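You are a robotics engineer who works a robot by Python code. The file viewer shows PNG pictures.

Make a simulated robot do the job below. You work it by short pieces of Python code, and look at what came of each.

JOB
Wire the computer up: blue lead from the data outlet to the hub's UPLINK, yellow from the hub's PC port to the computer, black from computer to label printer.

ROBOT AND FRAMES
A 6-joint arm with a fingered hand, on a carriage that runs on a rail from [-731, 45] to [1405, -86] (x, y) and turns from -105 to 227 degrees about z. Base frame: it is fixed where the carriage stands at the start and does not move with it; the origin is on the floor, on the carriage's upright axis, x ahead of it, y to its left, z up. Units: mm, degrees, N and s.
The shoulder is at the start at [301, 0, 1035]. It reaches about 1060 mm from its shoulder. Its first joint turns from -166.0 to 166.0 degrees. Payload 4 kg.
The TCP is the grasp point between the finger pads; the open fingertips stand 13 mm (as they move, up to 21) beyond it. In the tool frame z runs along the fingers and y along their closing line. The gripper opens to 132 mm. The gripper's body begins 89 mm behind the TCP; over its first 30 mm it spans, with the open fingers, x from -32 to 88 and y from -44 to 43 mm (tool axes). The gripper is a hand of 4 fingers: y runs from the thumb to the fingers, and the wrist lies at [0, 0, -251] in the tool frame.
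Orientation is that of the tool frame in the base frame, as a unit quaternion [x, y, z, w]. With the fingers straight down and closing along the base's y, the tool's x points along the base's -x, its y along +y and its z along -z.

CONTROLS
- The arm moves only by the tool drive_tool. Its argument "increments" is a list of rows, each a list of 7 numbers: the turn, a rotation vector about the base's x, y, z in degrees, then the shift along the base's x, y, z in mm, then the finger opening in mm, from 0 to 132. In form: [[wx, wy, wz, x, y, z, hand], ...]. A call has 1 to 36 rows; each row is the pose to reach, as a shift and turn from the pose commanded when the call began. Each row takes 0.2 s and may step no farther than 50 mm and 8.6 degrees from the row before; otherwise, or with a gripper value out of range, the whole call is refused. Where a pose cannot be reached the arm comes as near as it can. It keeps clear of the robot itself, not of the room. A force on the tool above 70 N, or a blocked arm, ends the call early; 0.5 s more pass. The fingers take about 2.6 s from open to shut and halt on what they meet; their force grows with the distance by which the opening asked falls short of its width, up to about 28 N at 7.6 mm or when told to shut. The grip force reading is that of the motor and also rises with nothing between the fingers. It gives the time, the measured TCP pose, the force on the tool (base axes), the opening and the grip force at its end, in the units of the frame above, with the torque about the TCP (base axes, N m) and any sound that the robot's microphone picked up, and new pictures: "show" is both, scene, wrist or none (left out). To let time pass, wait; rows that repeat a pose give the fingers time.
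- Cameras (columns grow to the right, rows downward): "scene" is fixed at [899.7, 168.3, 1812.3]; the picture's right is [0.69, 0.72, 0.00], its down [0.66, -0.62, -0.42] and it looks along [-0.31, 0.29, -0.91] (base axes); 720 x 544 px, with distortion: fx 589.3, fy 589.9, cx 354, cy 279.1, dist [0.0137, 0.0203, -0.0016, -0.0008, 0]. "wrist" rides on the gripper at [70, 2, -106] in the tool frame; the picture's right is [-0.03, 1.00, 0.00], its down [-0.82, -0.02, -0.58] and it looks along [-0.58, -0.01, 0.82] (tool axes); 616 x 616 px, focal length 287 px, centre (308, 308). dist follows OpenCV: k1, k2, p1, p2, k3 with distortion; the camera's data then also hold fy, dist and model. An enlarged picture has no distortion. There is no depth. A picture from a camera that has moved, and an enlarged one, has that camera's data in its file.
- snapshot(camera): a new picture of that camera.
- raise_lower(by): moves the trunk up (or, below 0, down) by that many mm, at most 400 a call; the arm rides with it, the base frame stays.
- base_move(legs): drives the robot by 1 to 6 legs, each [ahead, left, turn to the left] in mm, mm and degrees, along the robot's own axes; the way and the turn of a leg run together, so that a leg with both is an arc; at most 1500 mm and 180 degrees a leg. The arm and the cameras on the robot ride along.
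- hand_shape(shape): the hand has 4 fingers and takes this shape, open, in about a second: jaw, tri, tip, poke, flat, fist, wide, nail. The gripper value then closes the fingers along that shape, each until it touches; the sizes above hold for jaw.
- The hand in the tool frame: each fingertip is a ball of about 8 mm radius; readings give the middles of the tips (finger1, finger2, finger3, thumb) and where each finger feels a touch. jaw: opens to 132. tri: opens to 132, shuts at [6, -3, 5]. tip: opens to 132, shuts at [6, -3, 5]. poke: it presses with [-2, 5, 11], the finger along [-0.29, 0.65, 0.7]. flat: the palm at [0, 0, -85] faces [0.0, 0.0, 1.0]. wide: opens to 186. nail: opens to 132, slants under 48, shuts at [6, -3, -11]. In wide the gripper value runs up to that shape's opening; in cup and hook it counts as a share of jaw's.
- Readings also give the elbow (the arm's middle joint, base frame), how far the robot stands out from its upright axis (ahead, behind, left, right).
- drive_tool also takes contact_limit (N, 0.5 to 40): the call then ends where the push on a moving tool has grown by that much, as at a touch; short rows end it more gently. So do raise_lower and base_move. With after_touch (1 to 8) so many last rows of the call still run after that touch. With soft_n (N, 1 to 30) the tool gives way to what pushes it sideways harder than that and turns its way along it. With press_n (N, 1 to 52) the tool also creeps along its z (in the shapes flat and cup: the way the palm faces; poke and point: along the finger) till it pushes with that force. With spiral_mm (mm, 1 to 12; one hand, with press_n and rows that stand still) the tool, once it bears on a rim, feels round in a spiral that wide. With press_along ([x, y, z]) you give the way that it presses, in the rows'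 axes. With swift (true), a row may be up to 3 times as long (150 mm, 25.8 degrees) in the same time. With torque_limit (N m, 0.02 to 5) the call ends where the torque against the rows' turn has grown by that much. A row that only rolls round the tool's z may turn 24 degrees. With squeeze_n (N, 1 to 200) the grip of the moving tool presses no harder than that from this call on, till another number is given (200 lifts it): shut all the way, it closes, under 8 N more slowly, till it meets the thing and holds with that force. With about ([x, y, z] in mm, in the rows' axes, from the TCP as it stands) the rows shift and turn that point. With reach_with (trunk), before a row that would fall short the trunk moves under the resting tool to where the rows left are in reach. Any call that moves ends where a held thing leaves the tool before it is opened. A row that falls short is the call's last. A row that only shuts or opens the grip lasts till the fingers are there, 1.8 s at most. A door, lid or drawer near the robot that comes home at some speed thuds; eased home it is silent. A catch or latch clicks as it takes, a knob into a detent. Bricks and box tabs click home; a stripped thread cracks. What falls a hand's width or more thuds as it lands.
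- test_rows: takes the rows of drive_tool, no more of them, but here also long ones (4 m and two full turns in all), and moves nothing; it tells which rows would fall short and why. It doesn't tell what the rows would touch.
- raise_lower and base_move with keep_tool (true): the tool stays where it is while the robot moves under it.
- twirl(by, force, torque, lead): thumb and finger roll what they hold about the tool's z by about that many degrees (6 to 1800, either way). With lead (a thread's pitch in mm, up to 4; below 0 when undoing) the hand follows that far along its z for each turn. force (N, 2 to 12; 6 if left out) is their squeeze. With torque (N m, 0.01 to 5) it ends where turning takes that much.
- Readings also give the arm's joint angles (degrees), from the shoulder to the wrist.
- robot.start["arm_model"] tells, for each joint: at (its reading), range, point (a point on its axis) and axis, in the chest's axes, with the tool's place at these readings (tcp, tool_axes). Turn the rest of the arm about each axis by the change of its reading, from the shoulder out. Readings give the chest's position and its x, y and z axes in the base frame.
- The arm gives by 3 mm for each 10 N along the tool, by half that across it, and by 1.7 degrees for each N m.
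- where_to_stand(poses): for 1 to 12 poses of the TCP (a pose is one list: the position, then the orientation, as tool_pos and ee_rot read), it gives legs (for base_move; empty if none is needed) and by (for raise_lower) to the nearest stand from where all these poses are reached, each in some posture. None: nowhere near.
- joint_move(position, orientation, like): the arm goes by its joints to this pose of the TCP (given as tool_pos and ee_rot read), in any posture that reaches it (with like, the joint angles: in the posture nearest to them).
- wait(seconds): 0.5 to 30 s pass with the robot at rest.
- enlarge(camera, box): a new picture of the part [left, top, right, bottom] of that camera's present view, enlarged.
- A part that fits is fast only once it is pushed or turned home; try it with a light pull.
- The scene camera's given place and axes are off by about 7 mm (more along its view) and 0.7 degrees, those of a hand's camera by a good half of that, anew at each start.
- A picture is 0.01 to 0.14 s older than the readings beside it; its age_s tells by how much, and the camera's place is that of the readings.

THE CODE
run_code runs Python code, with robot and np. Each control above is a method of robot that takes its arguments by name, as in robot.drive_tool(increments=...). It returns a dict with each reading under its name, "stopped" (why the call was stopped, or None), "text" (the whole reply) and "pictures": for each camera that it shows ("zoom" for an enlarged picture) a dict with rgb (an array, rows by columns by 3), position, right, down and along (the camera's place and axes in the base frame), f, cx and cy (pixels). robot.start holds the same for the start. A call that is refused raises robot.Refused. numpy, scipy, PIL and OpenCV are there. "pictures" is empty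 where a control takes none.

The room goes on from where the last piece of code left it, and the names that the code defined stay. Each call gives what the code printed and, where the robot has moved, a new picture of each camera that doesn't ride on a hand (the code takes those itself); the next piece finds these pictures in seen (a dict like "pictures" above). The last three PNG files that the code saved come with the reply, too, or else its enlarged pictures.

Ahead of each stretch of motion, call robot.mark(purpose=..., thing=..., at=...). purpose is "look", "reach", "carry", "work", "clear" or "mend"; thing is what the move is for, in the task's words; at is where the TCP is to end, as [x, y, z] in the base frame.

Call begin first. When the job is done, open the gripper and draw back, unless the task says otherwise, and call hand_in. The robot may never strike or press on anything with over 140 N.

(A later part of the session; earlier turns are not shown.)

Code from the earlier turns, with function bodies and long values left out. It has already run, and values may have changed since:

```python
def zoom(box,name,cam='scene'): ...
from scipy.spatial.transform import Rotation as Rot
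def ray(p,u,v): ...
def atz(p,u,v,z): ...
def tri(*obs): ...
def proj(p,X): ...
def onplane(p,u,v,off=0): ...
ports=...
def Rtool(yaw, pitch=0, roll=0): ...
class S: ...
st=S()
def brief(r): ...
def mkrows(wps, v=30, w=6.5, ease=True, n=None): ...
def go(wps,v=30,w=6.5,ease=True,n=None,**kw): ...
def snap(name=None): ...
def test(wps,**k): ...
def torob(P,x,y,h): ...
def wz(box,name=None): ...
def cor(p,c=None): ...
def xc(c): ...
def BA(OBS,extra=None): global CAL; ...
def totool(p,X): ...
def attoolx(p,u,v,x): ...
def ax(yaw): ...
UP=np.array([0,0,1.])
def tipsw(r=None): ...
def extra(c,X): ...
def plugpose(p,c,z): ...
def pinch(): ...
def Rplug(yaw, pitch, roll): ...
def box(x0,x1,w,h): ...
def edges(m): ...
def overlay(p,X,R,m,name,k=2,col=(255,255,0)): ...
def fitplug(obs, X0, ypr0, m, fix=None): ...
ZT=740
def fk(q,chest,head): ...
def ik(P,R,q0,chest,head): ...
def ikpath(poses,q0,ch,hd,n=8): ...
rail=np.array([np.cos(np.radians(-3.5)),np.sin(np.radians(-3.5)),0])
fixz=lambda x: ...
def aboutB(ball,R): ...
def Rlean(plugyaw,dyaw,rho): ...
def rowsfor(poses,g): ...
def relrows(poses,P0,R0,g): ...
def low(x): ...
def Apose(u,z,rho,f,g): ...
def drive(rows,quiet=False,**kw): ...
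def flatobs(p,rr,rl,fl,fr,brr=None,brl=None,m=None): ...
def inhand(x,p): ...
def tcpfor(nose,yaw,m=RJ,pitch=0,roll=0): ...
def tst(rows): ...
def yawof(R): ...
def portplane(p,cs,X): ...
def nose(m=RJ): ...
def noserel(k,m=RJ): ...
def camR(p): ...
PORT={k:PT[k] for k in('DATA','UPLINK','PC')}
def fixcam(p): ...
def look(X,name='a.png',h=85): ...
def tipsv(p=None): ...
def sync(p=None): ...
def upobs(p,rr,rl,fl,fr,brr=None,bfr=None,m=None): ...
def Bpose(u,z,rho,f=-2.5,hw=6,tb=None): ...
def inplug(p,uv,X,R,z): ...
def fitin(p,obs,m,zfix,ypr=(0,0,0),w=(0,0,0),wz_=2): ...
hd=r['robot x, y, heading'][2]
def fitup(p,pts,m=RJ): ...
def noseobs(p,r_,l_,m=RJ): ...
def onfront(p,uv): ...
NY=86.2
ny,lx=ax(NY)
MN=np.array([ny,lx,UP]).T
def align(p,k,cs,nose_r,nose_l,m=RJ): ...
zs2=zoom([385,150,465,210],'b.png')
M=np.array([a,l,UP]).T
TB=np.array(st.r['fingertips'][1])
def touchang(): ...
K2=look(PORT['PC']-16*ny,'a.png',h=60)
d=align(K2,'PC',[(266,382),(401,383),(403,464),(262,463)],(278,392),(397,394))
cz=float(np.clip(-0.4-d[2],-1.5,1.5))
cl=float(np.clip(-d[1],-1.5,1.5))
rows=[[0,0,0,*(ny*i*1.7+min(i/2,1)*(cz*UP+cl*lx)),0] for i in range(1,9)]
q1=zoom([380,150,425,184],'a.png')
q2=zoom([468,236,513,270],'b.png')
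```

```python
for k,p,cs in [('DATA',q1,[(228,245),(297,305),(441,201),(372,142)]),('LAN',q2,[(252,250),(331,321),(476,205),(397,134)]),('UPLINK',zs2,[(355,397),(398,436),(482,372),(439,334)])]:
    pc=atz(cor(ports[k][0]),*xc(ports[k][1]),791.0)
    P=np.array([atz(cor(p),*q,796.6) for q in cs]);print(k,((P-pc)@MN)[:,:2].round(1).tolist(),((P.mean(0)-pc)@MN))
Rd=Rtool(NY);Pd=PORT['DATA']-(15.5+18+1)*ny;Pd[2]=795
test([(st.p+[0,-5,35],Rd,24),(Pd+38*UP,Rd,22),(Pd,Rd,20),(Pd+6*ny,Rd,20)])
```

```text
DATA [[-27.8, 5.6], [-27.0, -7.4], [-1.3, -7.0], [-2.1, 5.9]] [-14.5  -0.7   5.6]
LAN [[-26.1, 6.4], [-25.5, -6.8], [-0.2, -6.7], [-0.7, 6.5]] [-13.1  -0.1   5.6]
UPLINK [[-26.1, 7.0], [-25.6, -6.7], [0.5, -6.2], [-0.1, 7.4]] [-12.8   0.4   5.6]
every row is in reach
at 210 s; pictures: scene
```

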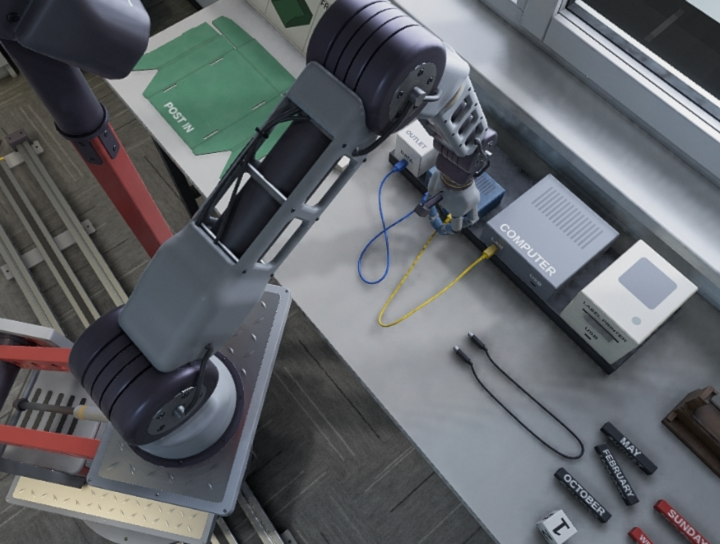

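```python
robot.mark(purpose='clear',thing='yellow lead, plug in the PC port',at=list(st.p-8*ny+35*UP))
r=drive([[0,0,0,*(-ny*1.2),26]]*2,quiet=True);print(r['fingertips'],r['wrist_force'])
Pd=PORT['DATA']-35.5*ny;Pd[2]=795.5
robot.mark(purpose='mend',thing='blue lead, plug in the DATA port: push it fully home',at=list(Pd))
r=go([(st.p-3*ny+26*UP,st.R,26),((st.p+Pd)/2-10*ny+42*UP,Rd,25),(Pd-2*ny+28*UP,Rd,24),(Pd+12*UP,Rd,24)],v=22)
L1=look(PORT['DATA']-16*ny,'a.png',h=60)
```

```text
[[17.8, 21.0, 4.7], [-17.8, 22.0, 5.3], [-18.5, -21.6, 6.1], [19.2, -22.0, 4.7]] [0.3, -0.5, -0.1]
stop: None | pos [435.7, 722.8, 808.9] rot [-0.683, 0.731, 0.003, 0.002] F [0.3, -0.6, 0.3] T [0.01, -0.01, -0.02] gap 23.5 ff 0.0
   tips [[17.9, 19.3, 6.7], [-18.1, 20.1, 5.7], [-18.1, -21.4, 5.7], [19.3, -20.1, 5.6]] j [-70.1, 54.6, 0.0, 90.7, -0.1, 34.3, -70.9]
    joints allow a turn about the tool's z of: [240.0, -100.0]
at 214 s; pictures: scene, a.png
```

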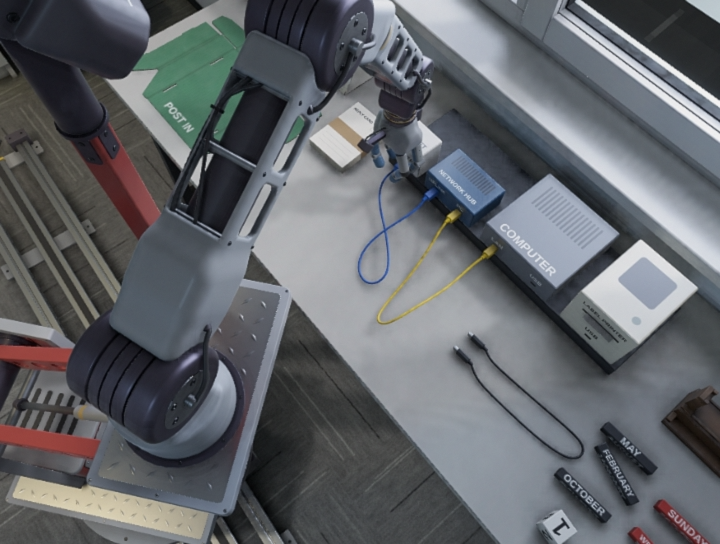

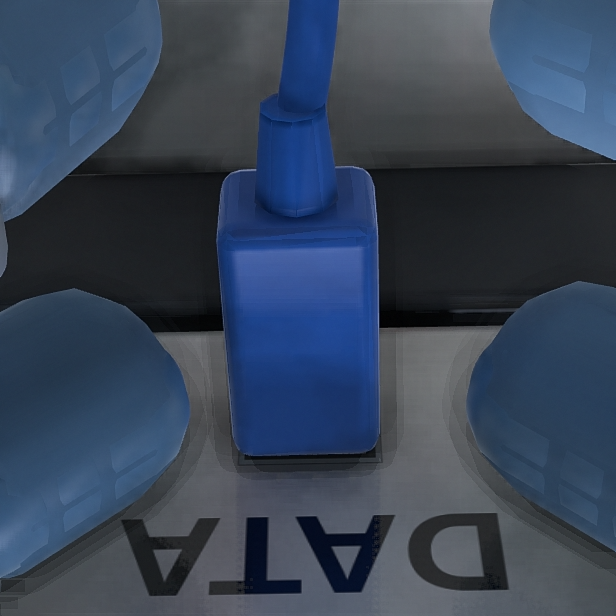

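```python
cc_,yy=plugpose(L1,[(218,238),(378,234),(379,451),(235,454)],796.2)
t=tipsv();tgt=cc_-3*ny;tgt[2]=791.5
d=tgt-(t[1]+t[2])/2;print(d@MN)
r=drive([[0,0,0,*(d*f),g] for f,g in[(.35,24),(.7,22),(.92,20),(1,19),(1,0),(1,0)]],squeeze_n=200)
r=drive([[0,0,0,*(ny*i),0] for i in range(1,10)],contact_limit=13)
L2=look(PORT['DATA']-6*ny,'a.png',h=45)
```

```text
centre [438.9 740.4 796.2] yaw 87.1 len 25.7 w 14.3 14.3
[ -3.2  -1.6 -11.3]
stop: None | pos [436.9, 717.9, 796.4] rot [-0.683, 0.731, 0.004, 0.002] F [-0.2, 0.6, -0.5] T [-0.02, 0.03, 0.05] gap 2.5 ff 28.5
   tips [[18.0, 5.3, 3.7], [-18.2, 12.2, 4.5], [-18.1, -12.5, 3.2], [18.9, -4.2, 3.9]] j [-70.1, 55.4, 0.0, 91.4, 0.0, 32.8, -71.0]
    mean force: [-0.23, 0.54, -1.46]
    touch: [-, [-19.1, 5.8, 5.0], [-17.6, -7.0, 4.5], -]
    joints allow a turn about the tool's z of: [240.0, -100.0]
stop: stopped in row 8: the force on the tool changed by as much as was asked; the commanded pose now lies on the row's line, as far along as the tool got | pos [437.4, 719.4, 795.8] rot [-0.683, 0.73, 0.0, -0.001] F [-1.0, -3.9, 1.1] T [-0.05, 0.01, 0.05] gap 2.9 ff 28.5
   tips [[18.0, 5.3, 3.7], [-18.2, 12.2, 4.5], [-18.1, -12.5, 3.2], [18.9, -4.2, 3.9]] j [-70.0, 55.7, 0.0, 90.7, 0.1, 33.6, -71.3]
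    touch: [-, [-19.2, 6.4, 4.9], [-18.7, -8.1, 4.4], -]
    joints allow a turn about the tool's z of: [240.0, -100.0]
    stopped in row 8: the force on the tool changed by as much as was asked; the commanded pose now lies on the row's line, as far along as the tool got
at 219 s; pictures: scene, a.png
```

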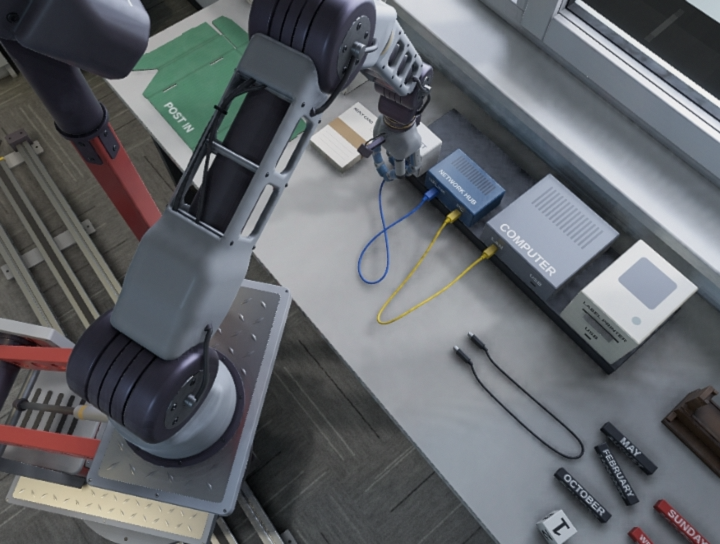

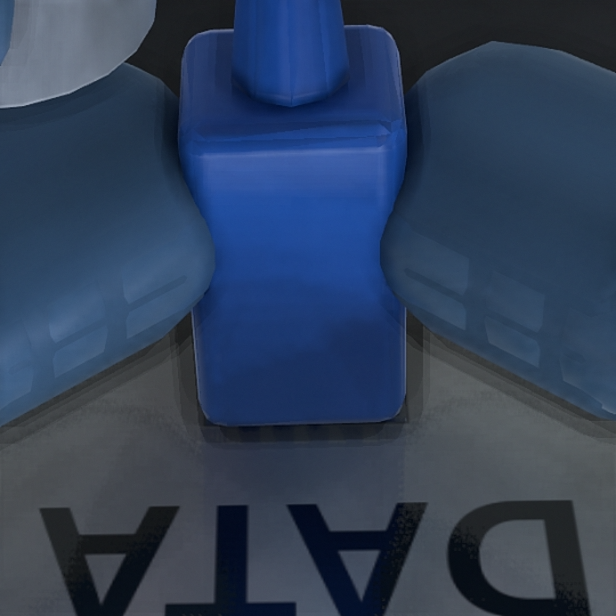

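```python
robot.mark(purpose='clear',thing='blue lead, plug in the DATA port',at=[510,625,870])
r=drive([[0,0,0,*(-ny*1.2),26]]*2,quiet=True);print(r['fingertips'],r['wrist_force'])
r=go([(st.p-3*ny+25*UP,st.R,26),(st.p-35*ny+58*UP+[18,0,0],Rtool(92),24),(np.array([510,625,870.]),Rtool(112),20)],v=25,quiet=True)
leg=Rot.from_euler('z',-hd,degrees=True).apply(295*rail)
robot.mark(purpose='reach',thing='black lead',at=[804,607,870])
r=robot.base_move(legs=[[float(leg[0]),float(leg[1]),0]]);st.r=r;brief(r);print(r['chest position'],r['robot x, y, heading'])
st.p=np.array(r['tool_pos']);st.R=Rot.from_quat(r['ee_rot']);ch=np.array(r['chest position']);hd=r['robot x, y, heading'][2]
p=snap('a.png');N0=look([803,565,748],'b.png',h=65);N1=look(PORT['PUSB']+25*UP,'c.png',h=80)
```

```text
[[17.8, 20.6, 5.0], [-18.2, 22.4, 4.9], [-18.0, -20.9, 5.5], [19.3, -21.5, 5.0]] [-0.5, 0.0, 0.1]
stop: None | pos [805.5, 606.7, 870.6] rot [0.828, -0.561, -0.004, -0.005] F [0.5, 0.7, 0.5] T [0.0, 0.03, 0.03] gap 21.0 ff 0.1
   tips [[18.9, 18.7, 5.2], [-18.7, 18.7, 4.9], [-17.0, -18.9, 4.6], [19.2, -18.0, 5.3]] j [-64.7, 38.6, 0.0, 114.3, 0.2, 26.4, -102.1]
[892.3, 109.1, 1132.8] [679.1, -37.3, 35.0]
at 224 s; pictures: scene, a.png, b.png, c.png
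```

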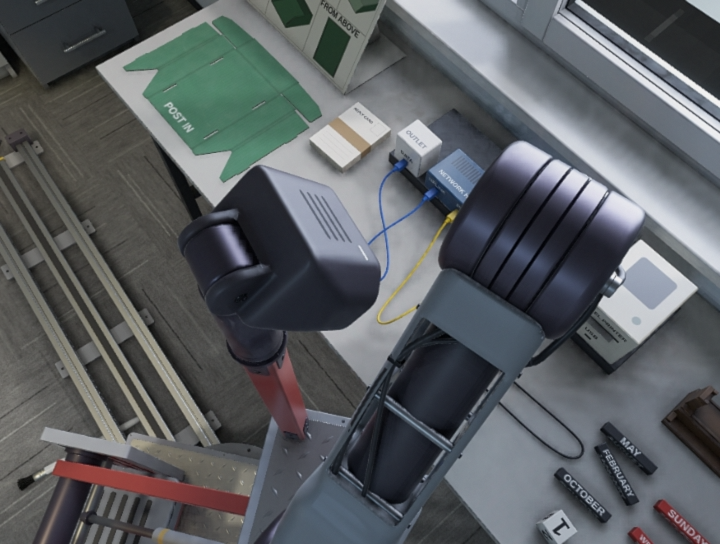

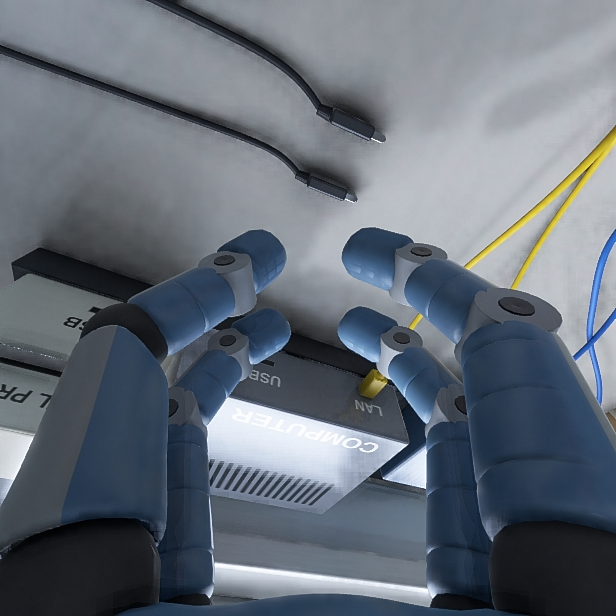

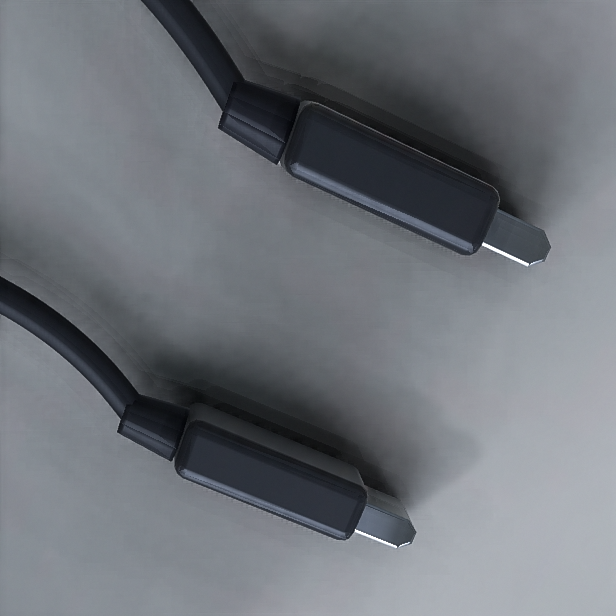

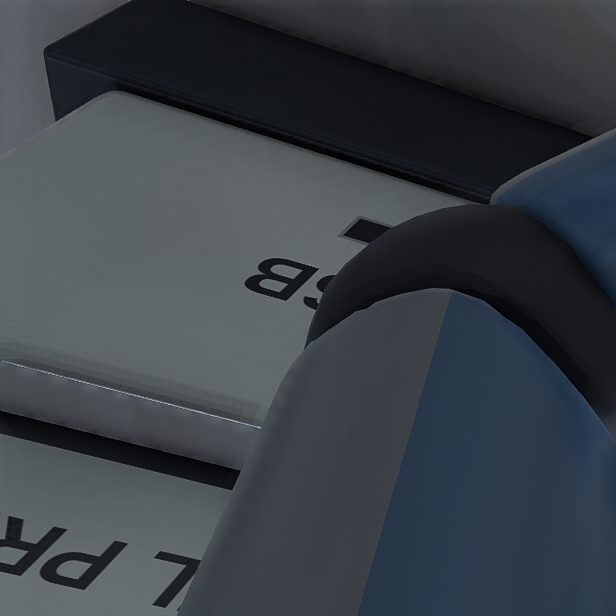

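```python
import inspect
c2,y2=plugpose(N0,[(175,468),(192,420),(366,490),(348,540)],756)
c1,y1=plugpose(N0,[(284,166),(310,102),(499,193),(474,255)],756)
from PIL import Image
Image.fromarray(N0['rgb']).save('a.png')
p=snap(); Image.fromarray(p['rgb']).save('b.png')
s=robot.snapshot(camera='scene'); Image.fromarray(s['pictures']['scene']['rgb']).save('c.png')
print(st.p, st.r['text'])
```

```text
centre [801.4 586.7 756. ] yaw 179.8 len 27.9 w 7.0 7.5
centre [801.  546.5 756. ] yaw 179.5 len 27.7 w 7.5 7.5
[805.5 606.7 870.6] time: 224.1
tool_pos: [805.5, 606.7, 870.6]
ee_rot: [0.828, -0.561, -0.004, -0.005]
wrist_force: [0.5, 0.7, 0.5]
wrist_torque: [0.0, 0.03, 0.03]
finger_gap: 21.0
finger_force: 0.1
shape: jaw
fingertips: [[18.9, 18.7, 5.2], [-18.7, 18.7, 4.9], [-17.0, -18.9, 4.6], [19.2, -18.0, 5.3]]
joint angles: [-64.7, 38.6, 0.0, 114.3, 0.2, 26.4, -102.1]
elbow: [841.8, 399.4, 1437.5]
trunk travel left (down, up): [-448.0, 180.0]
robot x, y, heading: [679.1, -37.3, 35.0]
stands out: [790.0, 1330.0, 1159.0, 759.0]
chest position: [892.3, 109.1, 1132.8]
chest axes: [[0.8187, 0.5742, 0.0], [-0.5742, 0.8187, 0.0], [0.0, 0.0, 1.0]]
at 224 s; pictures: a.png, b.png, c.png
```

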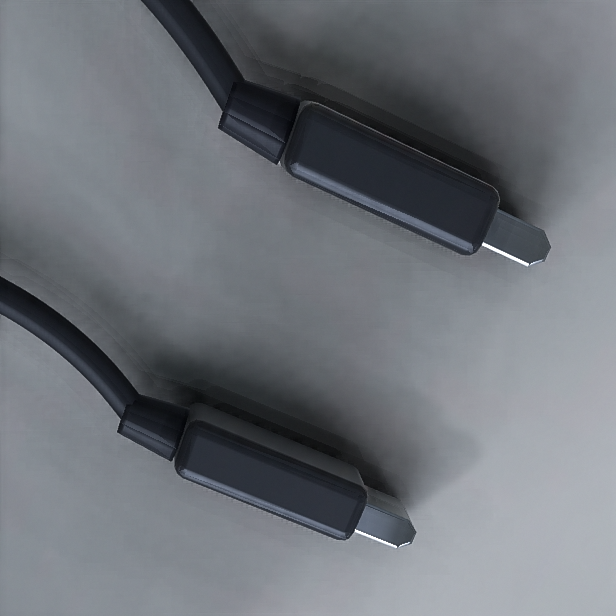

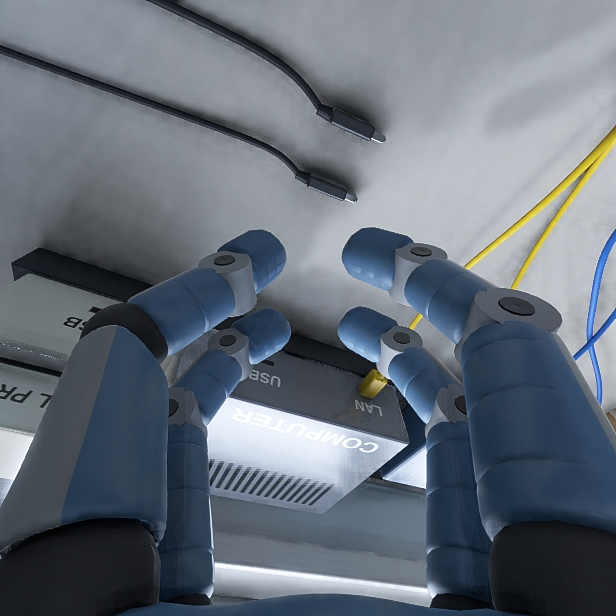

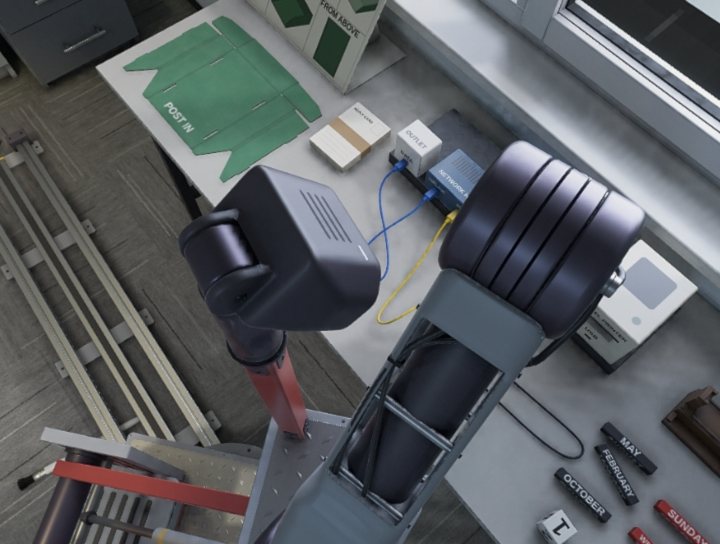

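```python
US=dict(L=28.4,W=16,H=8,nl=11,nw=12,nh=4.5,bl=10)
z=look(PORT['USB'],'a.png',40)
yw=y2;a,l=ax(yw);M=np.array([a,l,UP]).T if True else M
c=np.array([c2[0],c2[1],ZT]);DY=-8
print(TB,a,l,M)
sync()
TB=np.array([-18.7,15.2,4.9])
P0,R0=Bpose(1.3,28,23,f=-3,hw=4)
print(P0,R0.as_quat())
wps=[(P0+np.array([0,0,25]),R0,14),(P0,R0,14)]
```

```text
[-17.8  15.2   4.6] [-1.  0.  0.] [-0. -1.  0.] [[-1. -0.  0.]
 [ 0. -1.  0.]
 [ 0.  0.  1.]]
[825.1 594.7 767.6] [-1.   0.1 -0.  -0.2]
at 224 s; pictures: a.png
```

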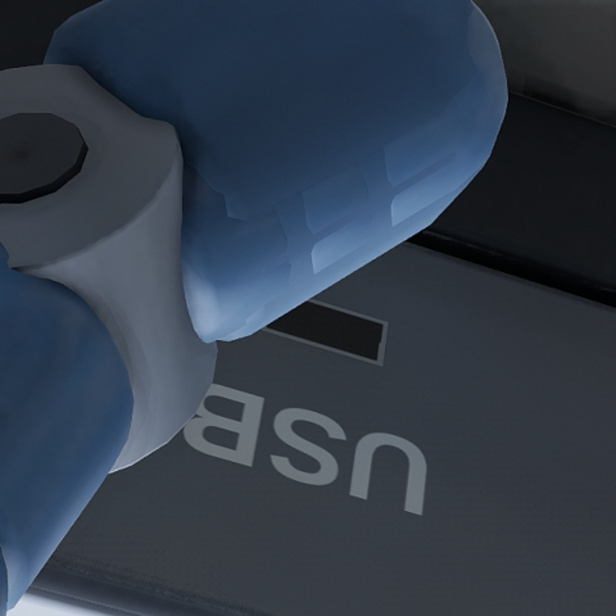

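```python
st.g=20
wps=[(P0+np.array([-4,3,30]),Rlean(yw,DY-6,20),14),(P0,R0,14)]
rows=mkrows(wps,v=22,w=6.5)
print(len(rows),tst(rows))
import math
PATHU=[(1.3,21.6),(3.8,21.3),(6.4,20.7),(8.9,19.8),(11.4,18.4),(13.8,16.6),(16,14.8),(18.1,12.8),(20,10.7),(21.3,9.3)]
def rho(z): return max(0,np.degrees(np.arcsin((z-9.8)/30)))
rr=rowsfor([Bpose(u,z,rho(z),f=-3,hw=4) for u,z in PATHU],14)
print(tst(rows+rr))
```

```text
13 every row is in reach
every row is in reach
at 224 s; pictures: scene
```

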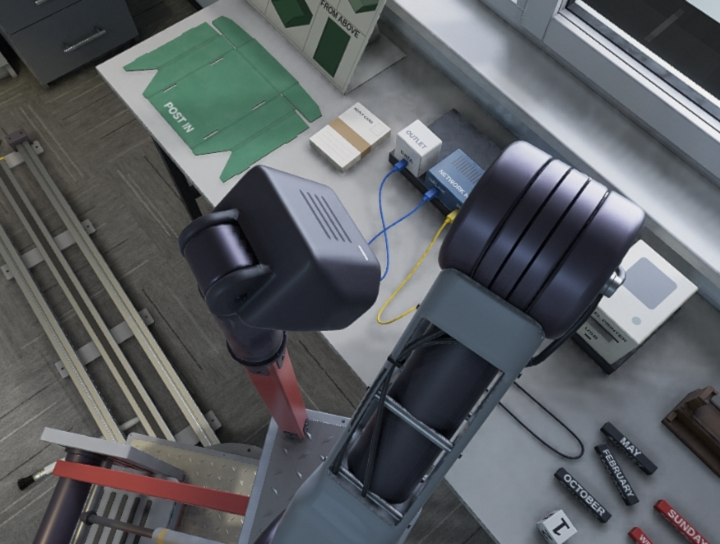

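```python
robot.mark(purpose='reach',thing='black lead, plug for the computer',at=[float(x) for x in P0])
drive(rows)
print(st.r['joint angles'] if 'joint angles' in st.r else st.r.keys())
p=look(c+8*UP,'a.png',85)
```

```text
stop: None | pos [825.5, 594.0, 767.8] rot [0.977, -0.072, 0.016, 0.198] F [0.4, 1.0, -0.2] T [-0.03, 0.03, 0.01] gap 15.0 ff 0.0
   tips [[17.6, 14.9, 4.9], [-18.6, 14.5, 5.7], [-18.0, -15.0, 5.3], [18.3, -16.2, 5.0]] j [-61.5, 59.0, 0.0, 94.3, 3.2, 49.7, -167.7]
    joints allow a turn about the tool's z of: [340.0, 0.0]
[-61.5, 59.0, 0.0, 94.3, 3.2, 49.7, -167.7]
at 228 s; pictures: scene, a.png
```

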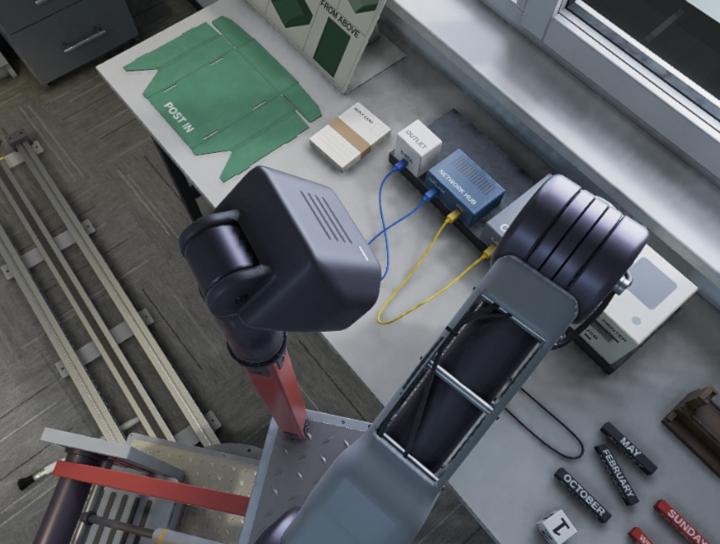

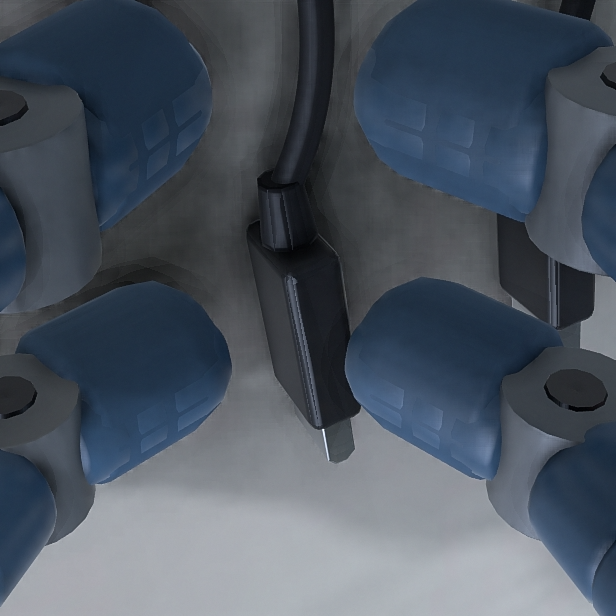

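```python
pts=[(289,276),(339,258),(359,411),(316,428),(248,226),(277,378)]
x=fitup(p,pts,US)
for W in (14,15,16,17):
  for H in (7.5,8,8.5):
    m=dict(US,W=W,H=H);print(W,H,end=' ');xx=fitplug(upobs(p,*pts,m=m),c+W/2*UP,[yw,0,90],m,lambda x:[(x[2]-(ZT+W/2))*1.5,x[4]*.5,(x[5]-90)*.5])
```

```text
fit [800.  586.9 747.6 179.2   0.7  90. ] cost 3.1
  B rel [-4.6  5.1 27.8] A rel [ -9.4 -21.9  16.8]
14 7.5 fit [800.1 587.  748.  179.3  -0.6  88.5] cost 9.4
14 8 fit [799.9 586.8 747.8 179.2  -0.5  89.1] cost 6.4
14 8.5 fit [799.7 586.7 747.6 179.1  -0.4  89.7] cost 6.5
15 7.5 fit [800.1 587.  747.9 179.3  -0.   88.9] cost 4.2
15 8 fit [800.  586.9 747.7 179.2   0.   89.5] cost 1.8
15 8.5 fit [799.8 586.7 747.6 179.1   0.1  90.1] cost 2.6
16 7.5 fit [800.2 587.  747.8 179.2   0.7  89.4] cost 4.9
16 8 fit [800.  586.9 747.6 179.2   0.7  90. ] cost 3.1
16 8.5 fit [799.8 586.7 747.5 179.1   0.8  90.5] cost 4.4
17 7.5 fit [800.1 587.  747.7 179.2   1.4  89.9] cost 10.9
17 8 fit [800.  586.9 747.5 179.1   1.5  90.5] cost 9.6
17 8.5 fit [799.8 586.7 747.3 179.1   1.6  91. ] cost 11.4
at 228 s; pictures: none, as the robot has not moved
```

```python
US=dict(L=28.4,W=15.2,H=8,nl=11,nw=12,nh=4.5,bl=10)
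x=fitup(p,pts,US)
c=np.array([x[0],x[1],x[2]-US['W']/2]);yw=x[3];a,l=ax(yw);M=np.array([a,l,UP]).T
TB=np.array(p['fingertips'][1]) if 'fingertips' in p else np.array(st.r['fingertips'][1]);print(TB,c,yw)
sync()
robot.mark(purpose='work',thing='black lead plug: roll it flat and pinch it',at=[float(v) for v in Bpose(21,9.5,0,f=-3,hw=4)[0]])
DY=-7.6
rows=rowsfor([Bpose(1.2,z,23,f=-3,hw=4) for z in (25.5,23.3,21.8,20.9)],14)
drive(rows);print(st.r.get('touch'),touchang())
p=look(c+8*UP,'a.png',85)
```

```text
fit [800.  586.9 747.7 179.2   0.2  89.6] cost 1.6
  B rel [-4.6  5.1 27.3] A rel [ -9.4 -21.9  16.3]
[-18.6  14.5   5.7] [800.  586.9 740.1] 179.19632353180677
stop: None | pos [822.9, 595.1, 761.8] rot [0.977, -0.07, 0.009, 0.2] F [-0.8, -0.2, 1.9] T [-0.05, 0.06, 0.03] gap 15.1 ff 0.0
   tips [[17.6, 14.9, 4.9], [-17.8, 16.3, 4.8], [-18.0, -15.0, 5.3], [18.3, -16.2, 5.0]] j [-61.4, 59.7, 0.0, 93.9, 4.1, 49.4, -168.7]
    touch: [-, [-19.3, 11.8, 10.6], -, -]
    joints allow a turn about the tool's z of: [340.0, 0.0]
[None, [-19.3, 11.8, 10.6], None, None] 37.806529944704465
Traceback (most recent call last):
  File "code127", line 11, in <module>
    p=look(c+8*UP,'a.png',85)
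  File "code69", line 8, in look
    p=snap();cc=proj(cor(p),X);cc=np.clip(cc,h,616-h);z=fixcam(wz([cc[0]-h,cc[1]-h,cc[0]+h,cc[1]+h],name));st.v=z;return z
  File "code10", line 34, in snap
    p=robot.snapshot(camera='wrist')['pictures']['wrist'];p['tp']=np.array(st.r['tool_pos']);p['tR']=Rot.from_quat(st.r['ee_rot']);W.append(p)
                                                                                                                                   ^^^^^^^^
AttributeError: 'int' object has no attribute 'append'
at 229 s; pictures: scene
```

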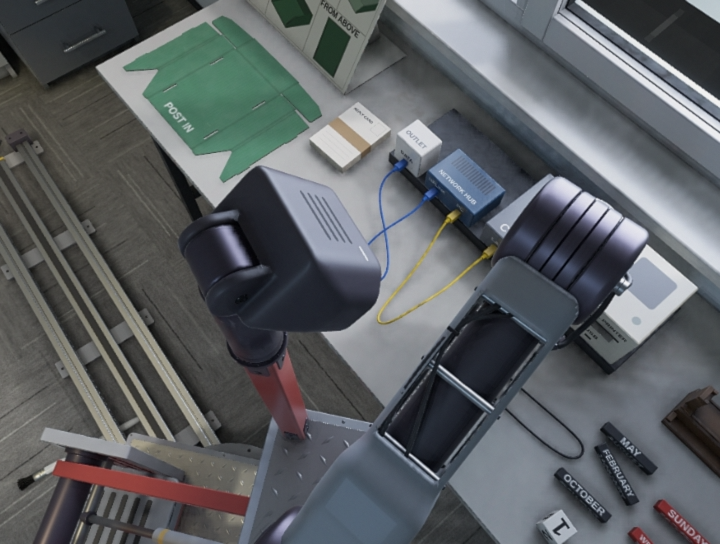

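```python
W=[]
p=look(c+8*UP,'a.png',85)
print('B rel',(tipsv(p)[1]-c)@M,'A rel',(tipsv(p)[2]-c)@M)
print((st.p+st.R.apply(TB)-c)@M)
```

```text
B rel [-3.6  5.3 23.1] A rel [ -7.4 -23.1  10.4]
[-3.   5.2 20.9]
at 229 s; pictures: a.png
```

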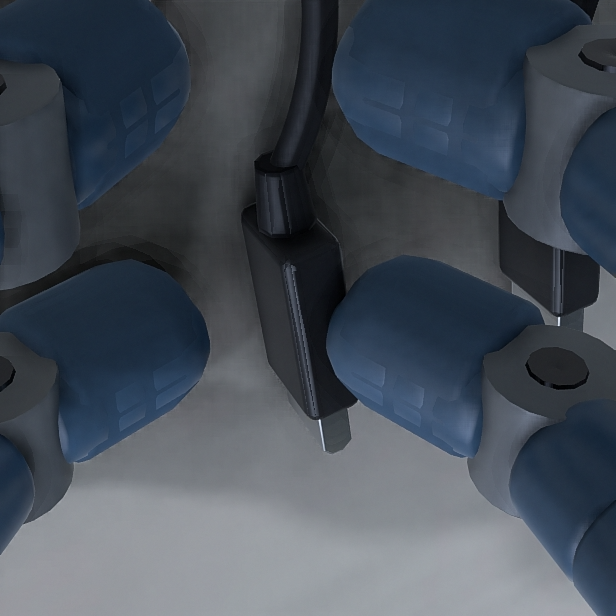

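```python
PATHU=[(2.4,20.7),(3.7,20.5),(6.1,19.9),(8.5,19.0),(10.9,17.7),(13.2,16.1),(15.3,14.4),(17.4,12.6)]
def rho(z): return max(0,np.degrees(np.arcsin((z-9.6)/29.5)))
rows=rowsfor([Bpose(u,z,rho(z),f=-3,hw=4) for u,z in PATHU],14)
drive(rows);print(st.r.get('touch'),touchang())
p=look(c+4*UP+10*l,'a.png',85)
print('B rel',(tipsv(p)[1]-c)@M,'A rel',(tipsv(p)[2]-c)@M)
```

```text
stop: None | pos [821.9, 578.3, 757.0] rot [0.996, -0.071, 0.002, 0.054] F [-0.2, -0.4, 1.5] T [0.01, -0.01, -0.02] gap 15.0 ff 0.0
   tips [[17.6, 14.9, 4.9], [-17.8, 15.6, 6.1], [-17.6, -16.0, 5.1], [18.3, -16.2, 5.0]] j [-62.7, 52.7, 0.0, 111.8, 2.8, 21.6, -166.8]
    touch: [-, [-18.4, 7.8, 7.1], [-18.4, -10.8, 7.9], -]
    joints allow a turn about the tool's z of: [340.0, 0.0]
[None, [-18.4, 7.8, 7.1], [-18.4, -10.8, 7.9], None] 82.69424046668918
B rel [-3.  22.1 12.1] A rel [-7.2 -9.1  9.8]
at 232 s; pictures: scene, a.png
```

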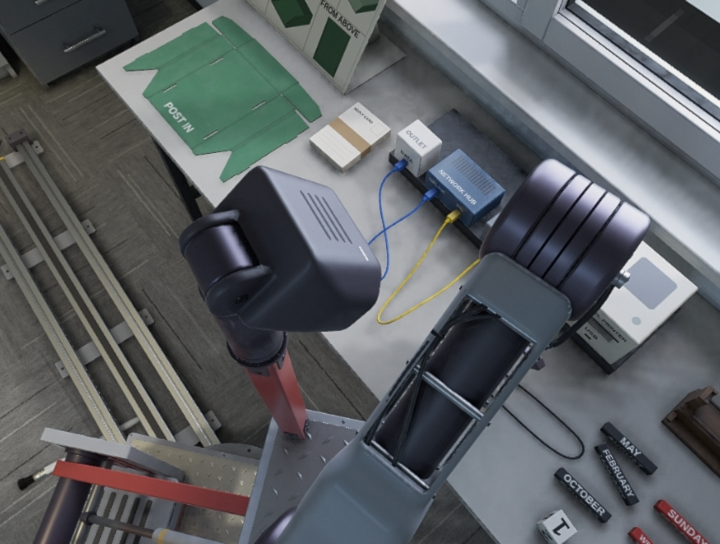

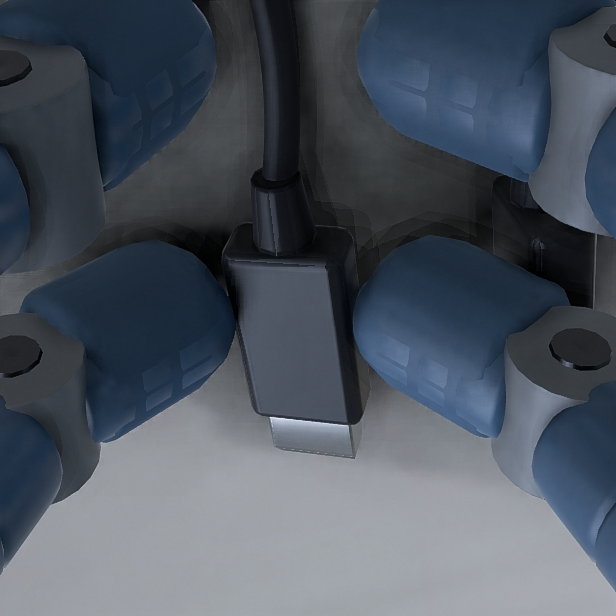

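```python
obs=flatobs(p,(225,259),(328,268),(347,421),(256,413),(234,225),(349,230),m=US)
x=fitplug(obs,c+8*l+6*UP,[yw,0,20],US,lambda x:[x[4]*.2])
print((x[:3]-c)@M)
overlay(p,x[:3],Rplug(*x[3:]),US,'a.png')
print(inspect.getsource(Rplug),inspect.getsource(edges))
```

```text
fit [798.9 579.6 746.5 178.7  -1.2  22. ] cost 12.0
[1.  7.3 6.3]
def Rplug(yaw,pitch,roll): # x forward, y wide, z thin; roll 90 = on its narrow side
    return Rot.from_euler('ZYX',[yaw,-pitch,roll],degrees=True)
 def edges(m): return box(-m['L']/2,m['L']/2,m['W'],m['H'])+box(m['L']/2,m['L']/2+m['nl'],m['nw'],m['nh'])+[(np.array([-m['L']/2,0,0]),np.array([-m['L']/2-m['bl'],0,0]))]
at 232 s; pictures: a.png
```

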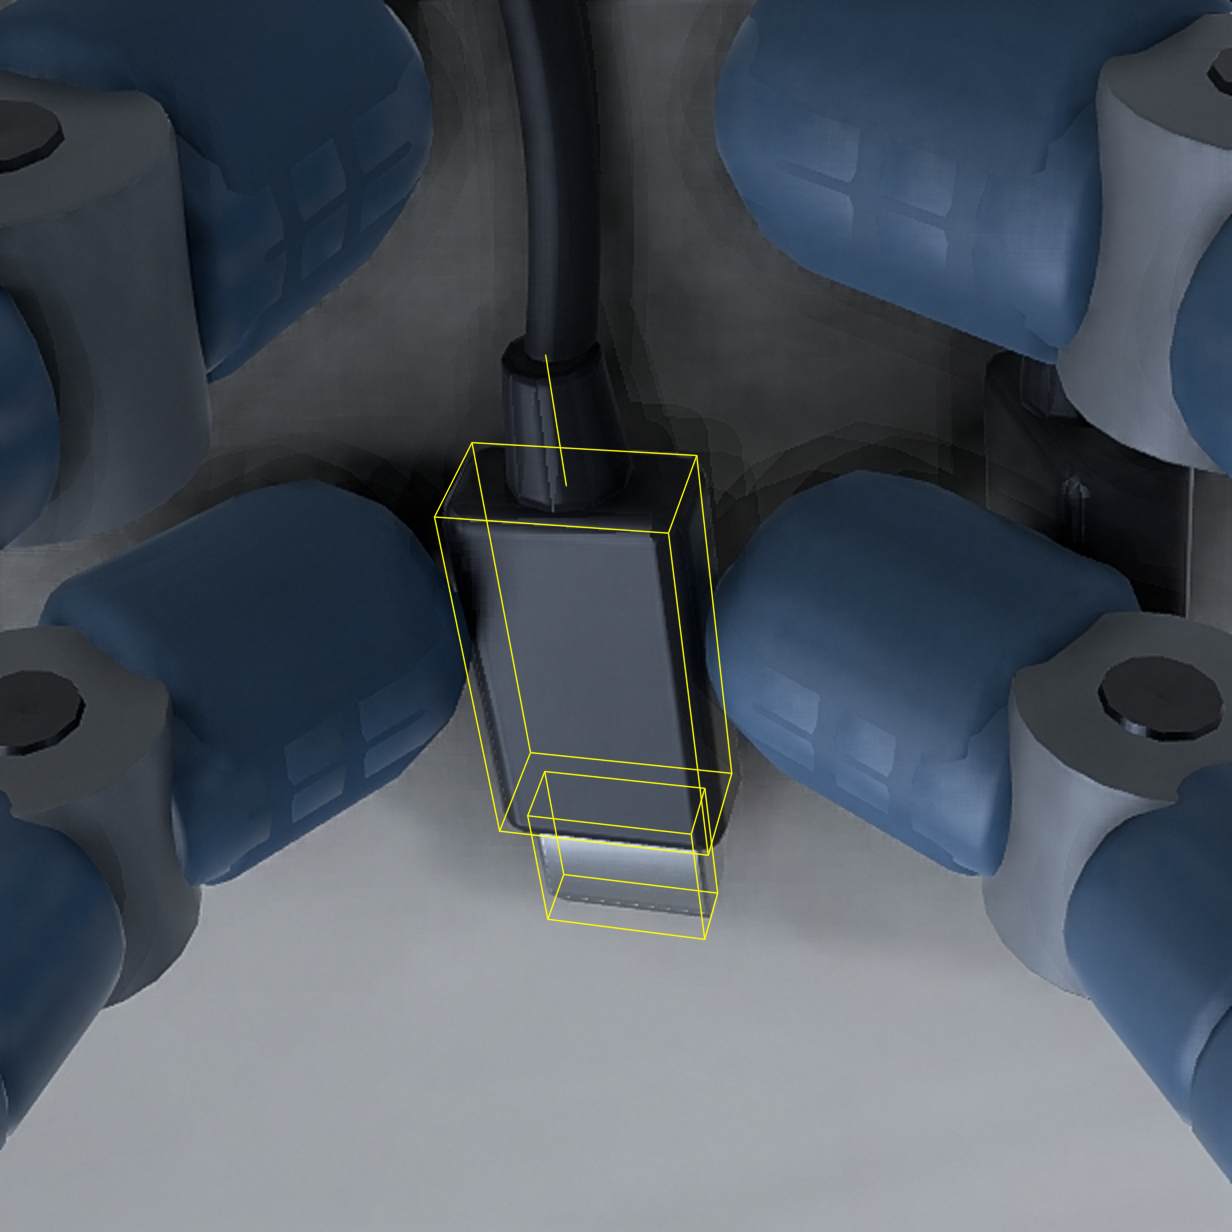

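```python
rows=rowsfor([Bpose(u,z,r_,f=-3,hw=4) for u,z,r_ in [(18.0,11.4,3.8),(18.5,10.2,1.8),(18.8,9.0,0)]],14)
drive(rows);print(st.r.get('touch'),touchang())
p=look(c+4*UP+10*l,'a.png',85)
print('B rel',(tipsv(p)[1]-c)@M,'A rel',(tipsv(p)[2]-c)@M)
```

```text
stop: None | pos [823.5, 575.1, 753.7] rot [0.998, -0.071, -0.002, 0.001] F [-0.5, -0.3, 0.2] T [-0.01, 0.03, -0.03] gap 14.8 ff 0.2
   tips [[17.6, 14.9, 4.9], [-18.2, 15.9, 4.8], [-18.4, -14.6, 5.6], [18.6, -15.6, 4.9]] j [-63.2, 51.4, 0.0, 116.8, 1.4, 11.9, -165.0]
    touch: [-, [-18.8, 9.1, 6.4], [-17.0, -8.4, 6.4], -]
    joints allow a turn about the tool's z of: [340.0, -10.0]
[None, [-18.8, 9.1, 6.4], [-17.0, -8.4, 6.4], None] 76.7594800848128
B rel [-3.1 25.   9.5] A rel [-6.8 -5.2  8.7]
at 233 s; pictures: scene, a.png
```

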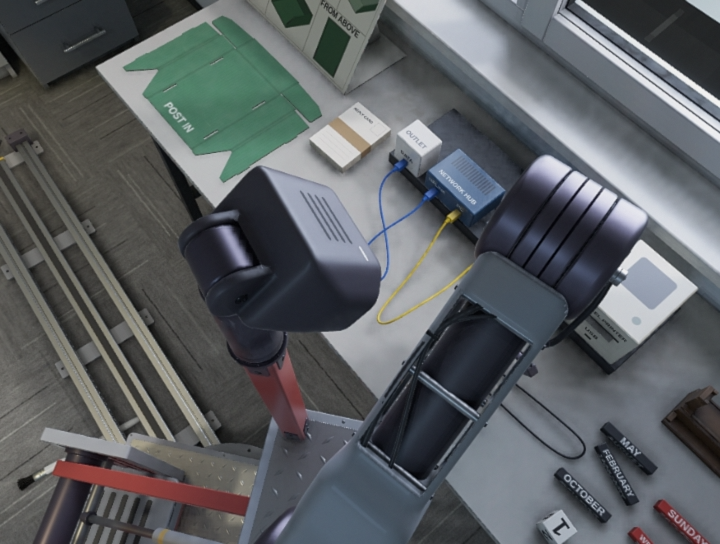

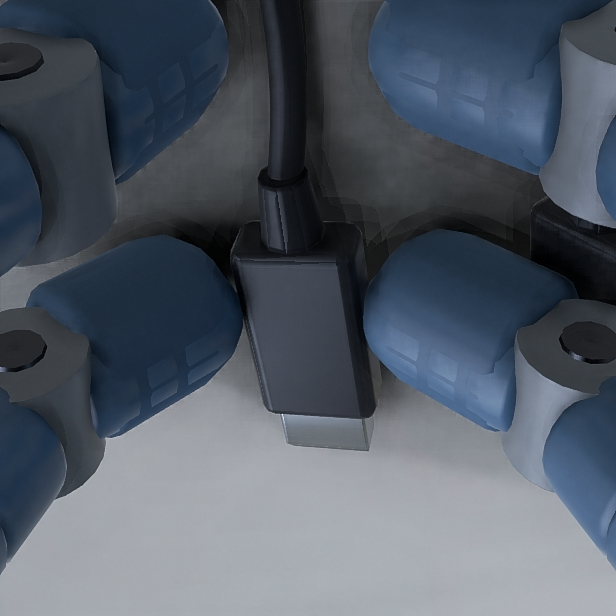

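```python
obs=flatobs(p,(232,256),(340,263),(362,417),(267,413),(243,221),(358,223),m=US)
x=fitplug(obs,c+8*l+6*UP,[yw,0,10],US,lambda x:[x[4]*.2])
print((x[:3]-c)@M)
overlay(p,x[:3],Rplug(*x[3:]),US,'a.png')
q=snap();Image.fromarray(q['rgb']).save('b.png')
```

```text
fit [800.9 577.2 746.8 179.3  -1.3  14.4] cost 8.3
[-1.1  9.6  6.6]
at 233 s; pictures: a.png, b.png
```

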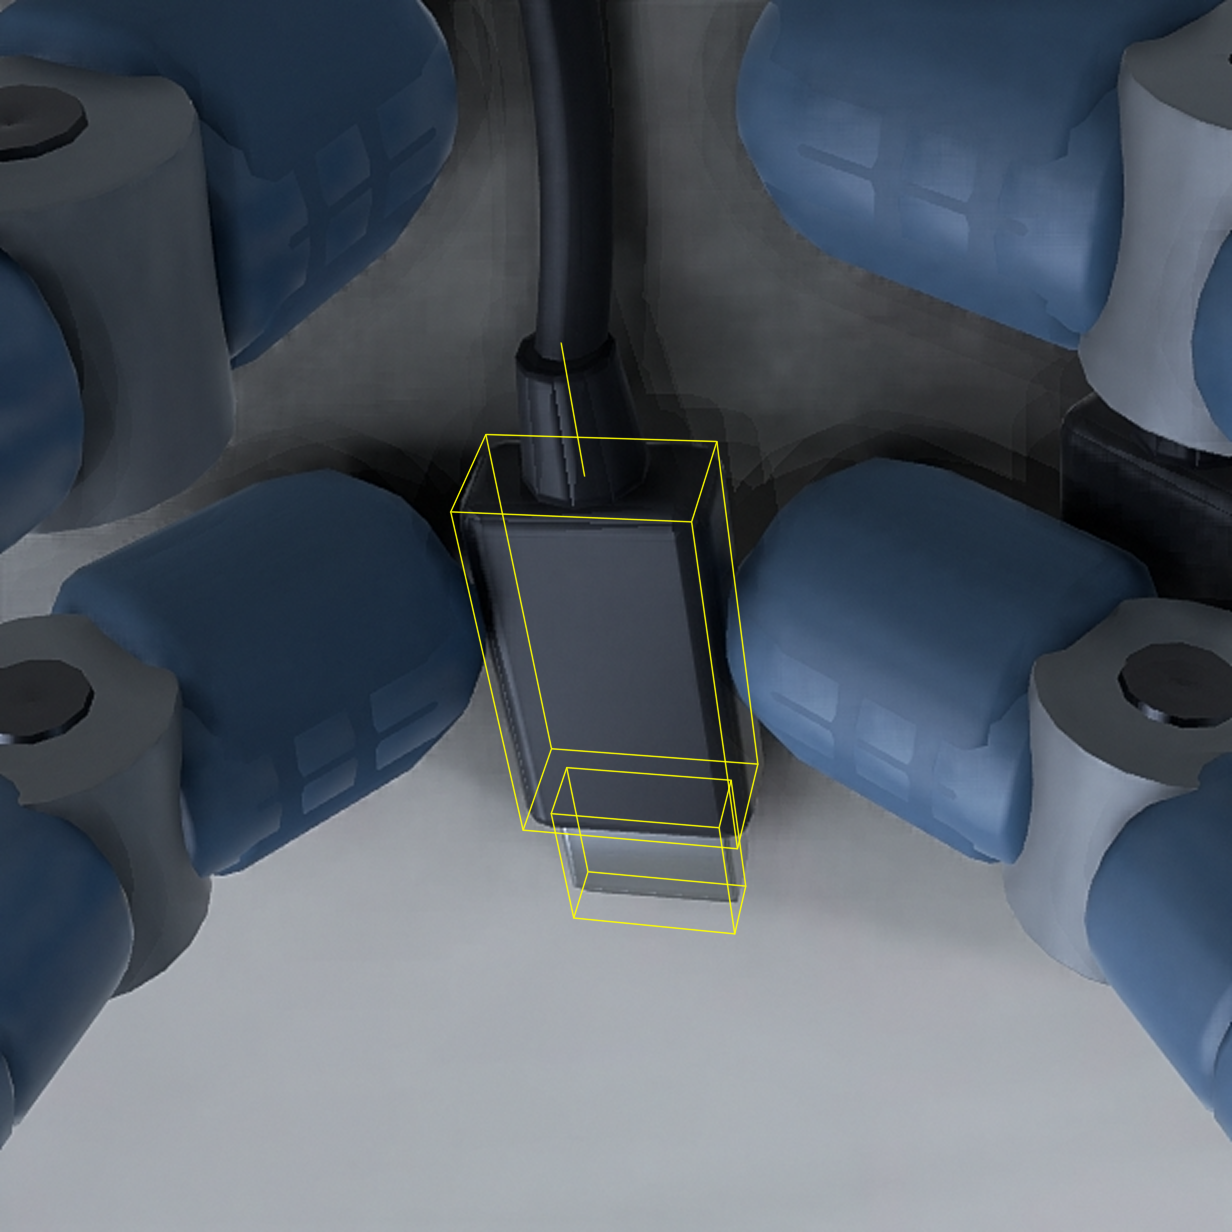

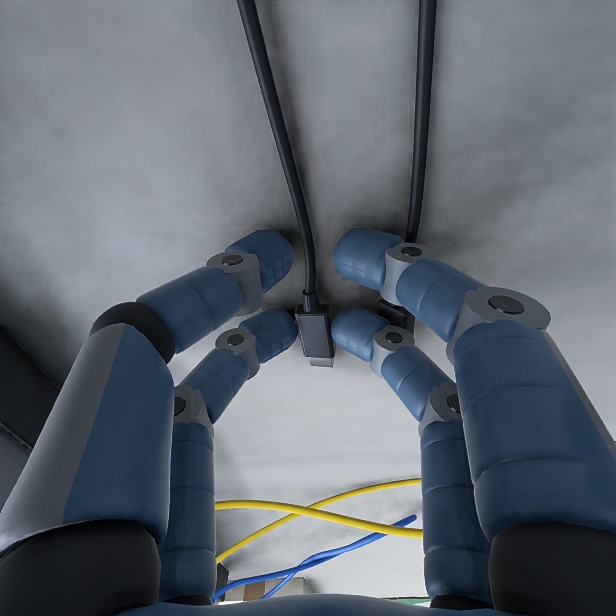

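```python
rows=[[0,0,0,0,0,-0.9,14]]+[[0,0,0,0,0,-0.9,0]]*3
drive(rows,squeeze_n=200);print(st.r.get('touch'))
p=look(c+4*UP+10*l,'a.png',85)
```

```text
stop: None | pos [823.4, 577.8, 755.7] rot [0.998, -0.07, -0.001, 0.0] F [-0.6, 1.5, 9.7] T [0.0, -0.16, 0.03] gap 0.0 ff 4.7
   tips [[17.6, 7.3, 6.6], [-18.5, 15.0, 5.6], [-18.0, -17.0, 5.2], [17.5, -4.9, 6.4]] j [-63.2, 51.3, 0.0, 116.7, 0.3, 12.0, -164.0]
    mean force: [-0.4, 0.86, 6.29]
    touch: [[18.9, 5.6, 15.8], -, -, [18.1, -7.0, 15.0]]
    joints allow a turn about the tool's z of: [340.0, -10.0]
[[18.9, 5.6, 15.8], None, None, [18.1, -7.0, 15.0]]
at 235 s; pictures: scene, a.png
```

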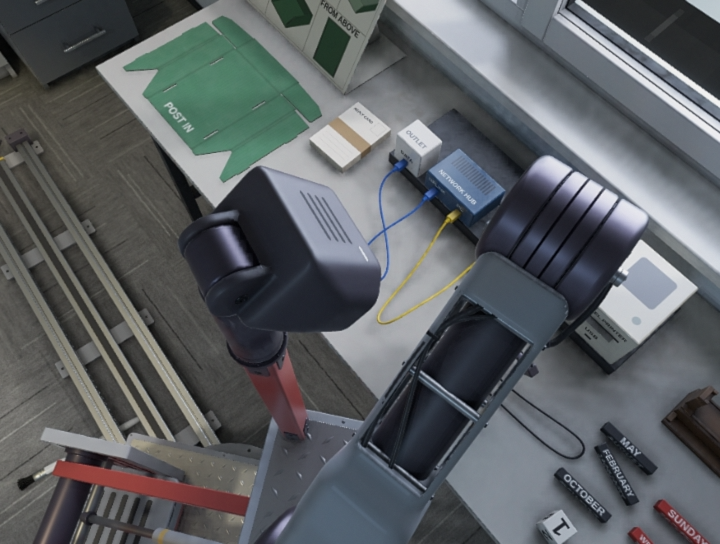

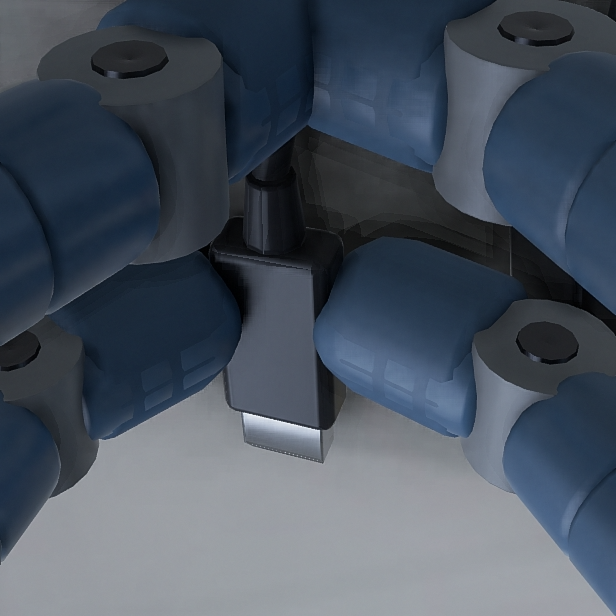

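```python
r=robot.snapshot(camera='wrist');print(r['text'])
p=look(c+4*UP+10*l,'a.png',85)
```

```text
taken
at 235 s; pictures: a.png
```

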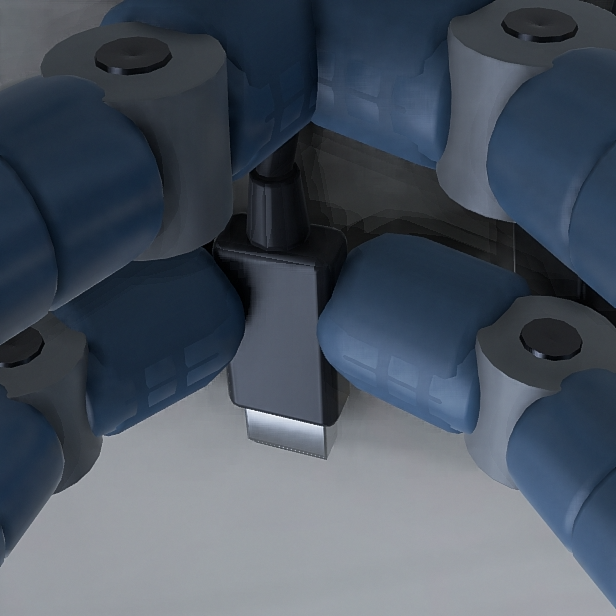

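```python
r=robot.wait(seconds=0.5);st.r=r;brief(r)
p=look(c+4*UP+10*l,'a.png',85)
print('tips rel',(tipsv(p)-c)@M)
```

```text
stop: None | pos [823.6, 576.1, 755.5] rot [0.997, -0.071, -0.002, 0.001] F [-0.1, -0.3, 6.4] T [0.0, 0.01, 0.05] gap 0.0 ff 4.3
   tips [[17.3, 5.9, 6.3], [-17.8, 12.0, 4.1], [-18.5, -15.5, 5.2], [18.7, -2.8, 5.3]] j [-63.1, 51.4, 0.0, 116.8, 1.6, 11.9, -165.3]
    mean force: [0.03, -0.3, 6.03]
    touch: [-, [-19.8, 6.6, 6.4], [-17.4, -10.3, 6.5], -]
tips rel [[-39.4  18.4   8.4]
 [ -3.8  20.   10.7]
 [ -6.6  -7.4   9.6]
 [-41.9  10.    9.3]]
at 237 s; pictures: scene, a.png
```

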